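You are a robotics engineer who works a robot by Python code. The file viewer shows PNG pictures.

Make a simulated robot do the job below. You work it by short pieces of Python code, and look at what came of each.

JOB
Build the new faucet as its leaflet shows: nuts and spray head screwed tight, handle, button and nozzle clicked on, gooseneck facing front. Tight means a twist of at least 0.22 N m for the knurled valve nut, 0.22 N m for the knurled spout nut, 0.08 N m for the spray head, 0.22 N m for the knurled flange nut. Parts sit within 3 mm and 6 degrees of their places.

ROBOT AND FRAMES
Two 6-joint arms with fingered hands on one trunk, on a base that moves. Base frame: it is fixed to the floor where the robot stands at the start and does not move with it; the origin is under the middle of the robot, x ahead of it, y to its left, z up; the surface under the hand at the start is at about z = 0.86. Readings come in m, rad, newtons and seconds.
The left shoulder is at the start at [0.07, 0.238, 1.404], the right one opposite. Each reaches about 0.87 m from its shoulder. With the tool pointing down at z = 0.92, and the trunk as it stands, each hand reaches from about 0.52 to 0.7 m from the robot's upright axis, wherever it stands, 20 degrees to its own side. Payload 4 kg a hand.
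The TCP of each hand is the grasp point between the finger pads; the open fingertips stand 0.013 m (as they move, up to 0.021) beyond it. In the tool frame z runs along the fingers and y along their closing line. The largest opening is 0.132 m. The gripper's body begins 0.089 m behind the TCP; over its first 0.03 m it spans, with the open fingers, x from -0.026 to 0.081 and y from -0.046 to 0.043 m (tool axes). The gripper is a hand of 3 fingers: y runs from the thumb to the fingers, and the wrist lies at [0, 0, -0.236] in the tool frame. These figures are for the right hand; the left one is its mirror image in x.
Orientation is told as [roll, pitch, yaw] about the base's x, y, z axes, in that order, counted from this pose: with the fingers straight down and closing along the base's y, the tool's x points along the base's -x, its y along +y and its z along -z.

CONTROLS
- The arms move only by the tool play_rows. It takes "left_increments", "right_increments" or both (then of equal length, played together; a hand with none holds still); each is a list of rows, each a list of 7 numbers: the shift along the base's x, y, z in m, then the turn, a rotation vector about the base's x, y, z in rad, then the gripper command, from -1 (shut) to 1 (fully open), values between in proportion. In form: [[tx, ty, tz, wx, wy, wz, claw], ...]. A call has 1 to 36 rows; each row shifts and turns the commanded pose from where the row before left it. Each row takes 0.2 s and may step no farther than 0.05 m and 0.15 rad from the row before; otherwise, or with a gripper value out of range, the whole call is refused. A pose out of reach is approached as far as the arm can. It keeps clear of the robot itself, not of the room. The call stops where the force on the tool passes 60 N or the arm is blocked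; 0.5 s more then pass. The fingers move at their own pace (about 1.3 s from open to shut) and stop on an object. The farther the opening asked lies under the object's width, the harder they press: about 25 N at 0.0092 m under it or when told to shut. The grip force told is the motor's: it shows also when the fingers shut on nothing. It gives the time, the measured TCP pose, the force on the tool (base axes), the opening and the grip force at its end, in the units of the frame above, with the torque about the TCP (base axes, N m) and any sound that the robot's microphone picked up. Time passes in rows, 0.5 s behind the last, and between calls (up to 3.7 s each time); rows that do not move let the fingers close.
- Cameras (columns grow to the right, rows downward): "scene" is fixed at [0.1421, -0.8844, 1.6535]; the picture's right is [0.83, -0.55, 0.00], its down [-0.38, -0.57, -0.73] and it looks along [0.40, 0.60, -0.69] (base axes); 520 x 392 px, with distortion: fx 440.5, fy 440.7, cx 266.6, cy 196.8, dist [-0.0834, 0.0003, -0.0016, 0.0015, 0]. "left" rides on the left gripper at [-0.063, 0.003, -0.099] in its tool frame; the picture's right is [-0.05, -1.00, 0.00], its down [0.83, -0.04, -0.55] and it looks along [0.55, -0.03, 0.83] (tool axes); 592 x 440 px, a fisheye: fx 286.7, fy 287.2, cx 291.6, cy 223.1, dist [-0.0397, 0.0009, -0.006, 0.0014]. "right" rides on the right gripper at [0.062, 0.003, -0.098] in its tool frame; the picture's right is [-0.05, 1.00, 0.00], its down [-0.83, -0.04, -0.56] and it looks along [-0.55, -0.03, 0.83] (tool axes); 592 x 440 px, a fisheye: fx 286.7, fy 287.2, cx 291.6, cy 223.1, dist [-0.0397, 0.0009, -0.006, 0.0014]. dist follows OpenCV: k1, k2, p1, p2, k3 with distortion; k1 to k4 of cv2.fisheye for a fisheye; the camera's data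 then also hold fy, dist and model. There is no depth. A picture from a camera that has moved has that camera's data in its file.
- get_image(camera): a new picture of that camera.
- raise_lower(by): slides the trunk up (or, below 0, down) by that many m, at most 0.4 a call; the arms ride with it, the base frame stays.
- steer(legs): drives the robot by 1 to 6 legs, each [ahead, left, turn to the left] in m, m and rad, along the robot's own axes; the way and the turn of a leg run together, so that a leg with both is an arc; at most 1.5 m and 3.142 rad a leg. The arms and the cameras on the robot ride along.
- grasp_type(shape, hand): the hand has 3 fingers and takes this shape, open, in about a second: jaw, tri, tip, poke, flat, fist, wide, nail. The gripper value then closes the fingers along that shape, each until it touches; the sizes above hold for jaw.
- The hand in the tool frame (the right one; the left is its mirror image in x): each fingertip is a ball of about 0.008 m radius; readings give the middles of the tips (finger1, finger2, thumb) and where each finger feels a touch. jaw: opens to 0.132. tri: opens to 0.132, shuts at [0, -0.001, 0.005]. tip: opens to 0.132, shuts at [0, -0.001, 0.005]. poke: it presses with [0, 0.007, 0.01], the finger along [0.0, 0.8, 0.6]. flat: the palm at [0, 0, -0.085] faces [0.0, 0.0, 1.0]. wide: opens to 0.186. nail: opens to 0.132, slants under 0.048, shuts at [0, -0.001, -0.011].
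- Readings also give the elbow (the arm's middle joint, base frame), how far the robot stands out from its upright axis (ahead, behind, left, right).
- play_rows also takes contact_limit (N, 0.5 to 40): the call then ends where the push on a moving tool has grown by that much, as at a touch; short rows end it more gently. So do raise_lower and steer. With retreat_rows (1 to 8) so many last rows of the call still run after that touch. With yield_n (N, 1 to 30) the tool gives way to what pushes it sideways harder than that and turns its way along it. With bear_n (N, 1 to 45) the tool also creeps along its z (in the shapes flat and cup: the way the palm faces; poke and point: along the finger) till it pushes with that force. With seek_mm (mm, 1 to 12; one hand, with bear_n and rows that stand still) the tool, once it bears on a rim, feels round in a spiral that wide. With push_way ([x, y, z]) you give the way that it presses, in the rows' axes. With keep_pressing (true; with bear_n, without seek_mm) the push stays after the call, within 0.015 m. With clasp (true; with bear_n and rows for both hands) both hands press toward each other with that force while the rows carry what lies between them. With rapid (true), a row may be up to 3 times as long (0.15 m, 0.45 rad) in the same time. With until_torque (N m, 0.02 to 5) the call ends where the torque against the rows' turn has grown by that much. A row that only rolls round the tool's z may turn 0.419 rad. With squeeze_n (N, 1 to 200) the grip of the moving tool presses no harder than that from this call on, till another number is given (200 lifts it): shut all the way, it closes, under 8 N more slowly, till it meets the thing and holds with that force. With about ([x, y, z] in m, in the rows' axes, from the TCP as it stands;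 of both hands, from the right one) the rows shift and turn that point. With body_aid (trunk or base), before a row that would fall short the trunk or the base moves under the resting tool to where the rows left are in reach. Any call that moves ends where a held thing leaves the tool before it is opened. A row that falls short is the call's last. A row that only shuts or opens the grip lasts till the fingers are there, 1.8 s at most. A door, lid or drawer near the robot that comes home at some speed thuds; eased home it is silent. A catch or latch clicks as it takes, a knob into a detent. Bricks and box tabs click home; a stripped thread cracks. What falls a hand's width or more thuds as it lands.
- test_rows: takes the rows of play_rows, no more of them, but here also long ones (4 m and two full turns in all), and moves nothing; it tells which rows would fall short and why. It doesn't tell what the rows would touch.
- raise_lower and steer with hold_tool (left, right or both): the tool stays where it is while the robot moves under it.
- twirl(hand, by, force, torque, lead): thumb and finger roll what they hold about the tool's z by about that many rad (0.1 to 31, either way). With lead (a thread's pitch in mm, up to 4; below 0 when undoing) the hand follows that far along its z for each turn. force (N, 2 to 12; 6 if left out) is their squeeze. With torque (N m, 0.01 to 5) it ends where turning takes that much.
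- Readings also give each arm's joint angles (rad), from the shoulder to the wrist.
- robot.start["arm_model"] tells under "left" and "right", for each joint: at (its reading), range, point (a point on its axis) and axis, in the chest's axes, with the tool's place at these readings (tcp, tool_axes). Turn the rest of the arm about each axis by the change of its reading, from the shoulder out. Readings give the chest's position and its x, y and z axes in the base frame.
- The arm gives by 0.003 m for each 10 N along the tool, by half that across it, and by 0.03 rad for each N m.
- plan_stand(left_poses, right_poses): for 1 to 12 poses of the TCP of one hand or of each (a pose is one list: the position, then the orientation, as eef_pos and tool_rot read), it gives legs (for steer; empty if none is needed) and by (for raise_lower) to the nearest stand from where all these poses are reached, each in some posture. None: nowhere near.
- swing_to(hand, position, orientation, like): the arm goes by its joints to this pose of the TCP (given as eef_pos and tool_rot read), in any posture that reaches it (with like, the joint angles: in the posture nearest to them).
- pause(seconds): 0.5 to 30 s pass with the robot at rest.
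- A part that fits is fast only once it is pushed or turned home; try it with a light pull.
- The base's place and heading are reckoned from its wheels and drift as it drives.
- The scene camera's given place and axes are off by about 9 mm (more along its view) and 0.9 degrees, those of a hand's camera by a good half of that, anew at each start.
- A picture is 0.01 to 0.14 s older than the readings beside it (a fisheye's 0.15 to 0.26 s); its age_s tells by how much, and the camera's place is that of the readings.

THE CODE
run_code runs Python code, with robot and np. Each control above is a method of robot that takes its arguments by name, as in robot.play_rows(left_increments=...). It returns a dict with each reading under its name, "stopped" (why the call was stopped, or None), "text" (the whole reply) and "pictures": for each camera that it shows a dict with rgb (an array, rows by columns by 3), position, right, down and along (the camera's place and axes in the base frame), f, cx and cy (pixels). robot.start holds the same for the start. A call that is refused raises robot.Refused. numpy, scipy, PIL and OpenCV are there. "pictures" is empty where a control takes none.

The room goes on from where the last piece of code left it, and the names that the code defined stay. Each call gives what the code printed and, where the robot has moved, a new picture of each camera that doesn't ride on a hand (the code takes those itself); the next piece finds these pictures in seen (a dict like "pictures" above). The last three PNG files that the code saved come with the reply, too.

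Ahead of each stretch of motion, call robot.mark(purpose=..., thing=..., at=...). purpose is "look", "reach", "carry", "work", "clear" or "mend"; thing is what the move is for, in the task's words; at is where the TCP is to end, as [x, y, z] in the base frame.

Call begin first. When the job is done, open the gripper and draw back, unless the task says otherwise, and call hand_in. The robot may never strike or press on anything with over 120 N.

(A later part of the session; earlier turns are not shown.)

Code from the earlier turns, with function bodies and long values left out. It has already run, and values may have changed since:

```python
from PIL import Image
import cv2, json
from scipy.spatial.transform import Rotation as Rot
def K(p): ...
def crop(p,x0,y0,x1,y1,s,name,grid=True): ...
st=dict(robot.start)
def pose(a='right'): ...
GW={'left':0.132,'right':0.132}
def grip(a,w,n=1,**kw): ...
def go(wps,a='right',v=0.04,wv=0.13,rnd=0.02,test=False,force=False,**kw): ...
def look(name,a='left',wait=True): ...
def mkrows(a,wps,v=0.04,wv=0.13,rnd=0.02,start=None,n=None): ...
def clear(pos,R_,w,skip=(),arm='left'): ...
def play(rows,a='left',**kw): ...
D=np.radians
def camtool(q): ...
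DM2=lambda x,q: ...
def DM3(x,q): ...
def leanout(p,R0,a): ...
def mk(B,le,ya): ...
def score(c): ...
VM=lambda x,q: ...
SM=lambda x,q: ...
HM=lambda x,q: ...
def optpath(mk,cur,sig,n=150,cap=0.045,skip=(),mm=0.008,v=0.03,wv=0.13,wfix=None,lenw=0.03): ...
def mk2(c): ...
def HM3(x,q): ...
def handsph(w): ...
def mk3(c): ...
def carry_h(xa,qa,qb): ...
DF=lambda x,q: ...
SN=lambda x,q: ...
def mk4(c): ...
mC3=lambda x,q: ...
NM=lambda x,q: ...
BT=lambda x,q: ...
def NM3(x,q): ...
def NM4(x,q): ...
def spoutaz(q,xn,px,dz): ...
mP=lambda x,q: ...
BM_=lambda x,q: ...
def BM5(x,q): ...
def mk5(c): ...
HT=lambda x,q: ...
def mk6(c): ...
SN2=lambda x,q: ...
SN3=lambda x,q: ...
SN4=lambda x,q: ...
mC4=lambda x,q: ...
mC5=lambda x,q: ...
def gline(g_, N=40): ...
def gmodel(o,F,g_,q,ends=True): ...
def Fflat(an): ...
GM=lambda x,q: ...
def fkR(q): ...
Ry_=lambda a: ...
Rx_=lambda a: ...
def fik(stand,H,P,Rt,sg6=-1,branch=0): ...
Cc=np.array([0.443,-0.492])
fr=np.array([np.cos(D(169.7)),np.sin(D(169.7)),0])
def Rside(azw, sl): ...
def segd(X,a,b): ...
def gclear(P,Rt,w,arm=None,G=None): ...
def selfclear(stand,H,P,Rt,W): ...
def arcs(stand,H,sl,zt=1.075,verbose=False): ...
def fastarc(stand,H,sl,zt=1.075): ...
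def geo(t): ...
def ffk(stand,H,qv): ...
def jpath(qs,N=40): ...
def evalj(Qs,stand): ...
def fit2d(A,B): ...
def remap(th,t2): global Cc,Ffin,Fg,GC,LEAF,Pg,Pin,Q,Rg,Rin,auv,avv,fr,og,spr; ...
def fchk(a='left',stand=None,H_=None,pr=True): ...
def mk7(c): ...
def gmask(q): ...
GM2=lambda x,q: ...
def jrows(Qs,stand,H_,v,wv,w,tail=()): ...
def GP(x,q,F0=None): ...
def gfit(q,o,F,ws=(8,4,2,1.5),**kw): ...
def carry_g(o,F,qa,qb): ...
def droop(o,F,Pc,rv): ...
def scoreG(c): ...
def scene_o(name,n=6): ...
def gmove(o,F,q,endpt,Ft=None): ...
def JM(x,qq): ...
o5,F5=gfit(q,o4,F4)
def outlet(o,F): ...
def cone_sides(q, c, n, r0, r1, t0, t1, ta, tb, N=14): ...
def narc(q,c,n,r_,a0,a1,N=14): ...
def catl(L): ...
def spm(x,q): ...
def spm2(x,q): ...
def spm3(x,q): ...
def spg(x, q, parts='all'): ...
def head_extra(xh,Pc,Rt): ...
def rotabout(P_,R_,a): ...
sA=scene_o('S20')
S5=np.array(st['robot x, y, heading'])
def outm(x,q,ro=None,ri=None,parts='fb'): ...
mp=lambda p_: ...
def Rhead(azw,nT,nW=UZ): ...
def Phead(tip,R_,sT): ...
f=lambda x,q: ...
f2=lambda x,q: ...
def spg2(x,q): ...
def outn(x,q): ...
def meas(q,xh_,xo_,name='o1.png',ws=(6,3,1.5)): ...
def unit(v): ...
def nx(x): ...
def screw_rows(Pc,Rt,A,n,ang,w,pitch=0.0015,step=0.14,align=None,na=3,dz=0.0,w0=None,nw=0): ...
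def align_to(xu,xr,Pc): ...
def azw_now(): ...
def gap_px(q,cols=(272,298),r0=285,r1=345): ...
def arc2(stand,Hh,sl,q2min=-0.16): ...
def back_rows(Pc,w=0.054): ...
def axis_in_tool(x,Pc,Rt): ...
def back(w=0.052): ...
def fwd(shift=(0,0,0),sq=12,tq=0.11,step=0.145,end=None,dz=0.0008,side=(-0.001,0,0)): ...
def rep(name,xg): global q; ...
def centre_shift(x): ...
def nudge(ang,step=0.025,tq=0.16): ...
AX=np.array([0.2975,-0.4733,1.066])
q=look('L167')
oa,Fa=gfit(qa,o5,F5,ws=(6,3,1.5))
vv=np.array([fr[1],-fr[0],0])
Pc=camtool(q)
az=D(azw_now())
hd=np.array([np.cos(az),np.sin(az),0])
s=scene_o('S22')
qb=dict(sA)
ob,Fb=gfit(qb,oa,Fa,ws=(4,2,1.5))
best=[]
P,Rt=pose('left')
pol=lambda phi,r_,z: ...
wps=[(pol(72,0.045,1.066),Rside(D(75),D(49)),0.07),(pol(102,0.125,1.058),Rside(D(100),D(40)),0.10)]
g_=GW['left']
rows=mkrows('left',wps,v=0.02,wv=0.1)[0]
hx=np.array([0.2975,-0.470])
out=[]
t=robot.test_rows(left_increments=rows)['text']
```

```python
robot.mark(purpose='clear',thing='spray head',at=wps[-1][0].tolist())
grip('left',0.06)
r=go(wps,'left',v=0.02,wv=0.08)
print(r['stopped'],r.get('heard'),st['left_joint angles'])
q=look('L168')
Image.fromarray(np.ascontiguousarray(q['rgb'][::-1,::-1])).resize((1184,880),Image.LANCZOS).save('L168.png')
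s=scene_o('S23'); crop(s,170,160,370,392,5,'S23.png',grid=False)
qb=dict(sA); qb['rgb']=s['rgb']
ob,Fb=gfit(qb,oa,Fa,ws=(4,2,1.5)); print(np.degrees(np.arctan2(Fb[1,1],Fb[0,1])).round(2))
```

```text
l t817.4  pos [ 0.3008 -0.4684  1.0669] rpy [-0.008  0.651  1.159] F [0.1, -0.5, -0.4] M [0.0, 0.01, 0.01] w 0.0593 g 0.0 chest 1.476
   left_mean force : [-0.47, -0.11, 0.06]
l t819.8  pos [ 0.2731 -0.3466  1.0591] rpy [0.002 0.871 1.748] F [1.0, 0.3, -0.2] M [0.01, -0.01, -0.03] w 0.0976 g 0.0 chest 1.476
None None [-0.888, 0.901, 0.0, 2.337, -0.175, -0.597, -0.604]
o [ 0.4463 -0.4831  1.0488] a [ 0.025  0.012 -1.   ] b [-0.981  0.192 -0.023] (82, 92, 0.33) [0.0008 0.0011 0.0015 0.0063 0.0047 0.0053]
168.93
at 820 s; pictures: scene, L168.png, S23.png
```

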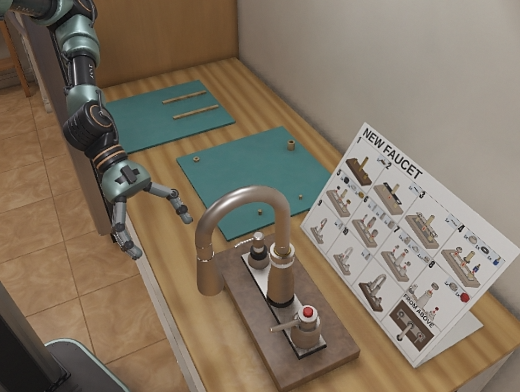

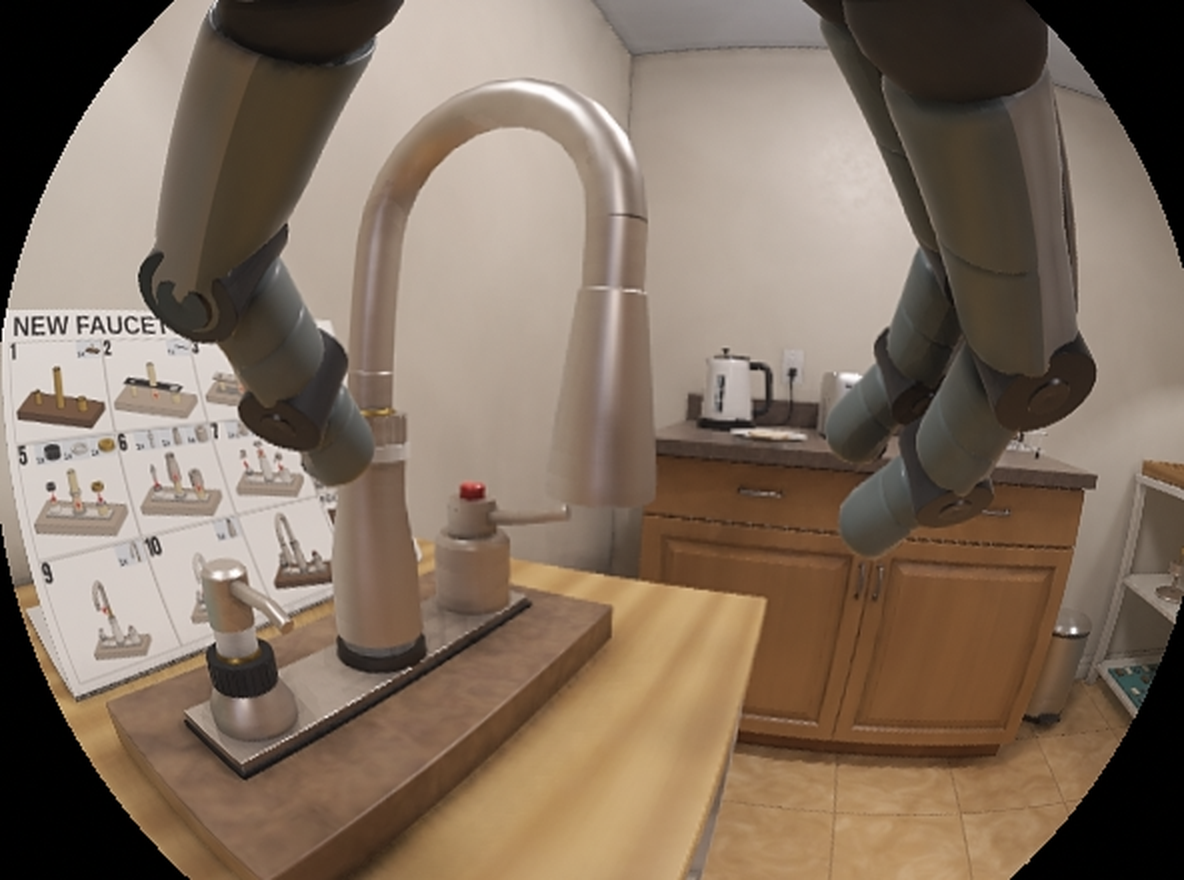

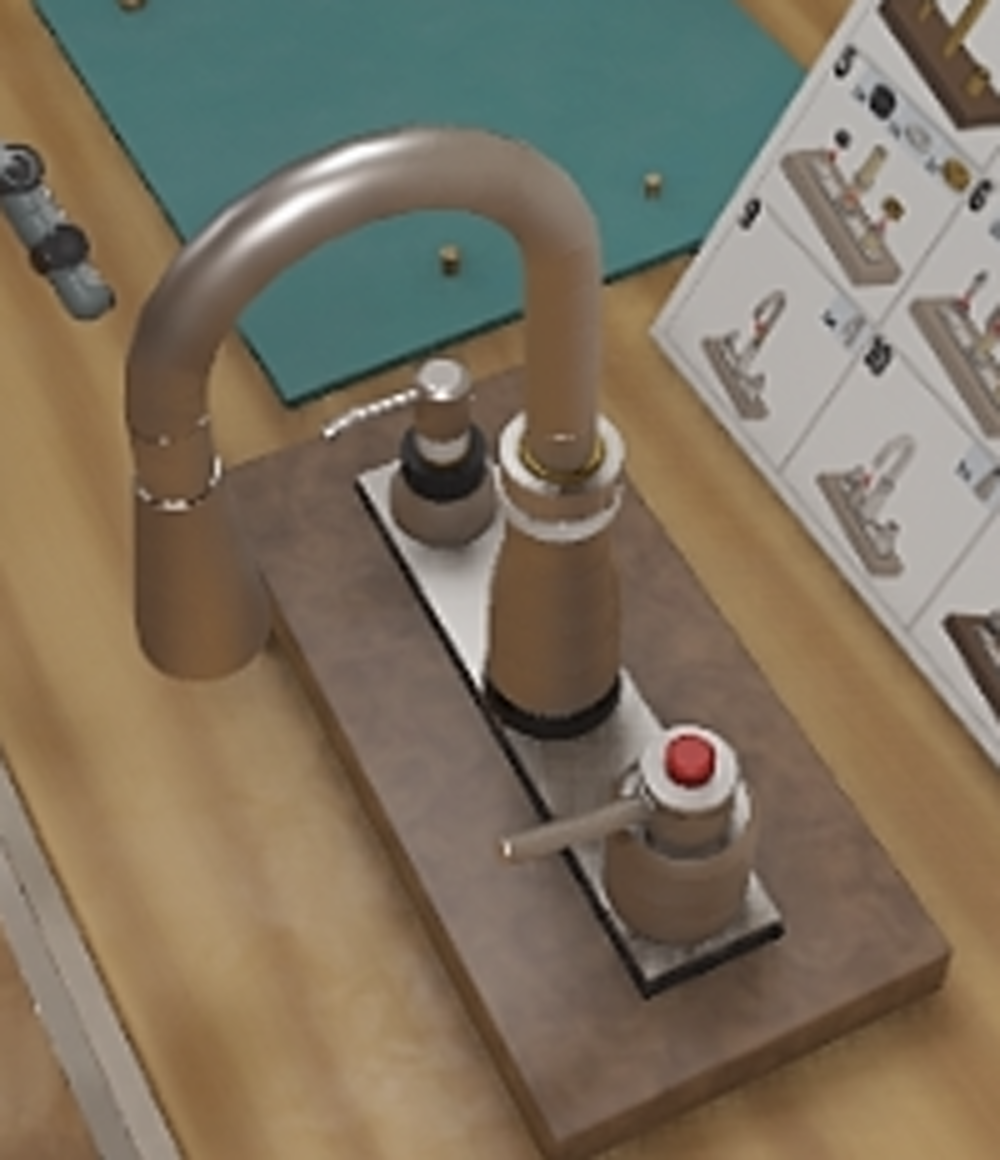

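```python
im=np.ascontiguousarray(q['rgb'][::-1,::-1])
Image.fromarray(cv2.resize(im[170:400,80:300],None,fx=5,fy=5,interpolation=cv2.INTER_CUBIC)).save('fin1.png')
o5n=np.r_[Cc,1.0493]; Rr=Rot.from_rotvec([0,0,D(-1.3)]).as_matrix()
of,Ff=gfit(q,o5n,Rr@F5,ws=(8,4,2,1.5))
print('gooseneck az',np.degrees(np.arctan2(Ff[1,1],Ff[0,1])).round(2),'front',np.degrees(np.arctan2(fr[1],fr[0])).round(2),'outlet',outlet(of,Ff).round(4))
print(st['stops so far'])
crop(s,330,290,450,380,8,'leaf.png',grid=False)
```

```text
o [ 0.4357 -0.5008  1.05  ] a [ 0.024 -0.009 -1.   ] b [-0.98   0.197 -0.026] (77, 82, 0.24) [0.0003 0.0005 0.0003 0.0041 0.0033 0.0049]
gooseneck az 168.64 front 168.58 outlet [ 0.2971 -0.4727  1.1064]
1, the hardest at 68 N
at 820 s; pictures: fin1.png, leaf.png
```

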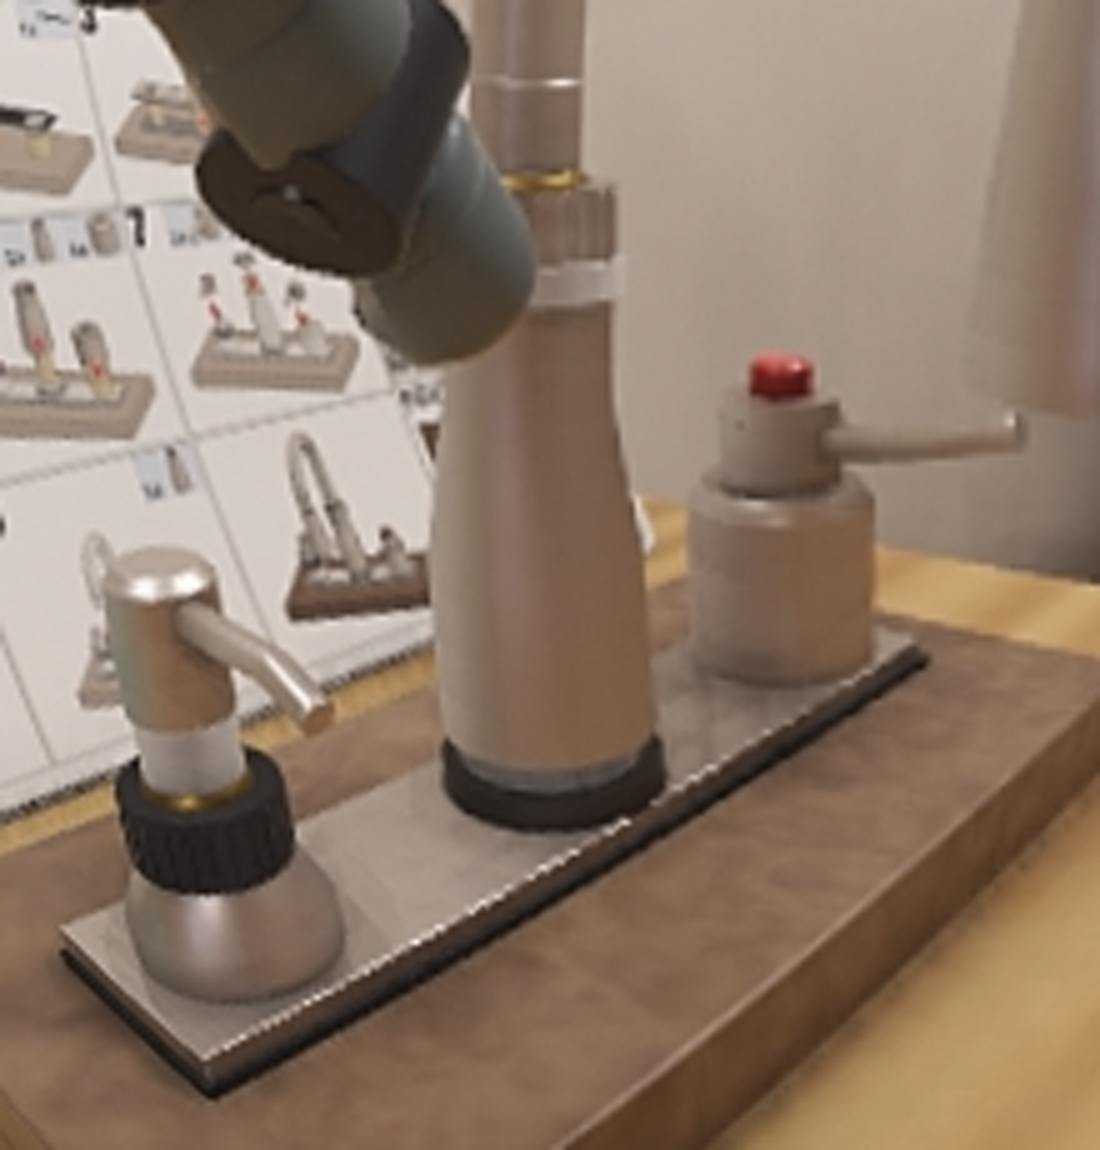

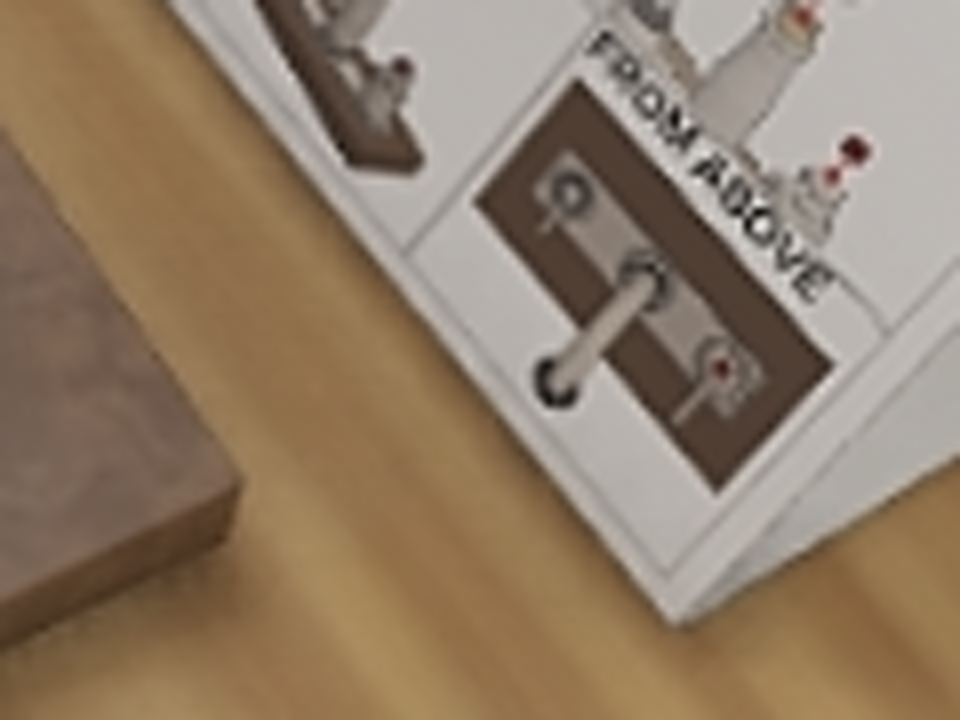

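Request:
hand_in()

```text
Handed in.
```

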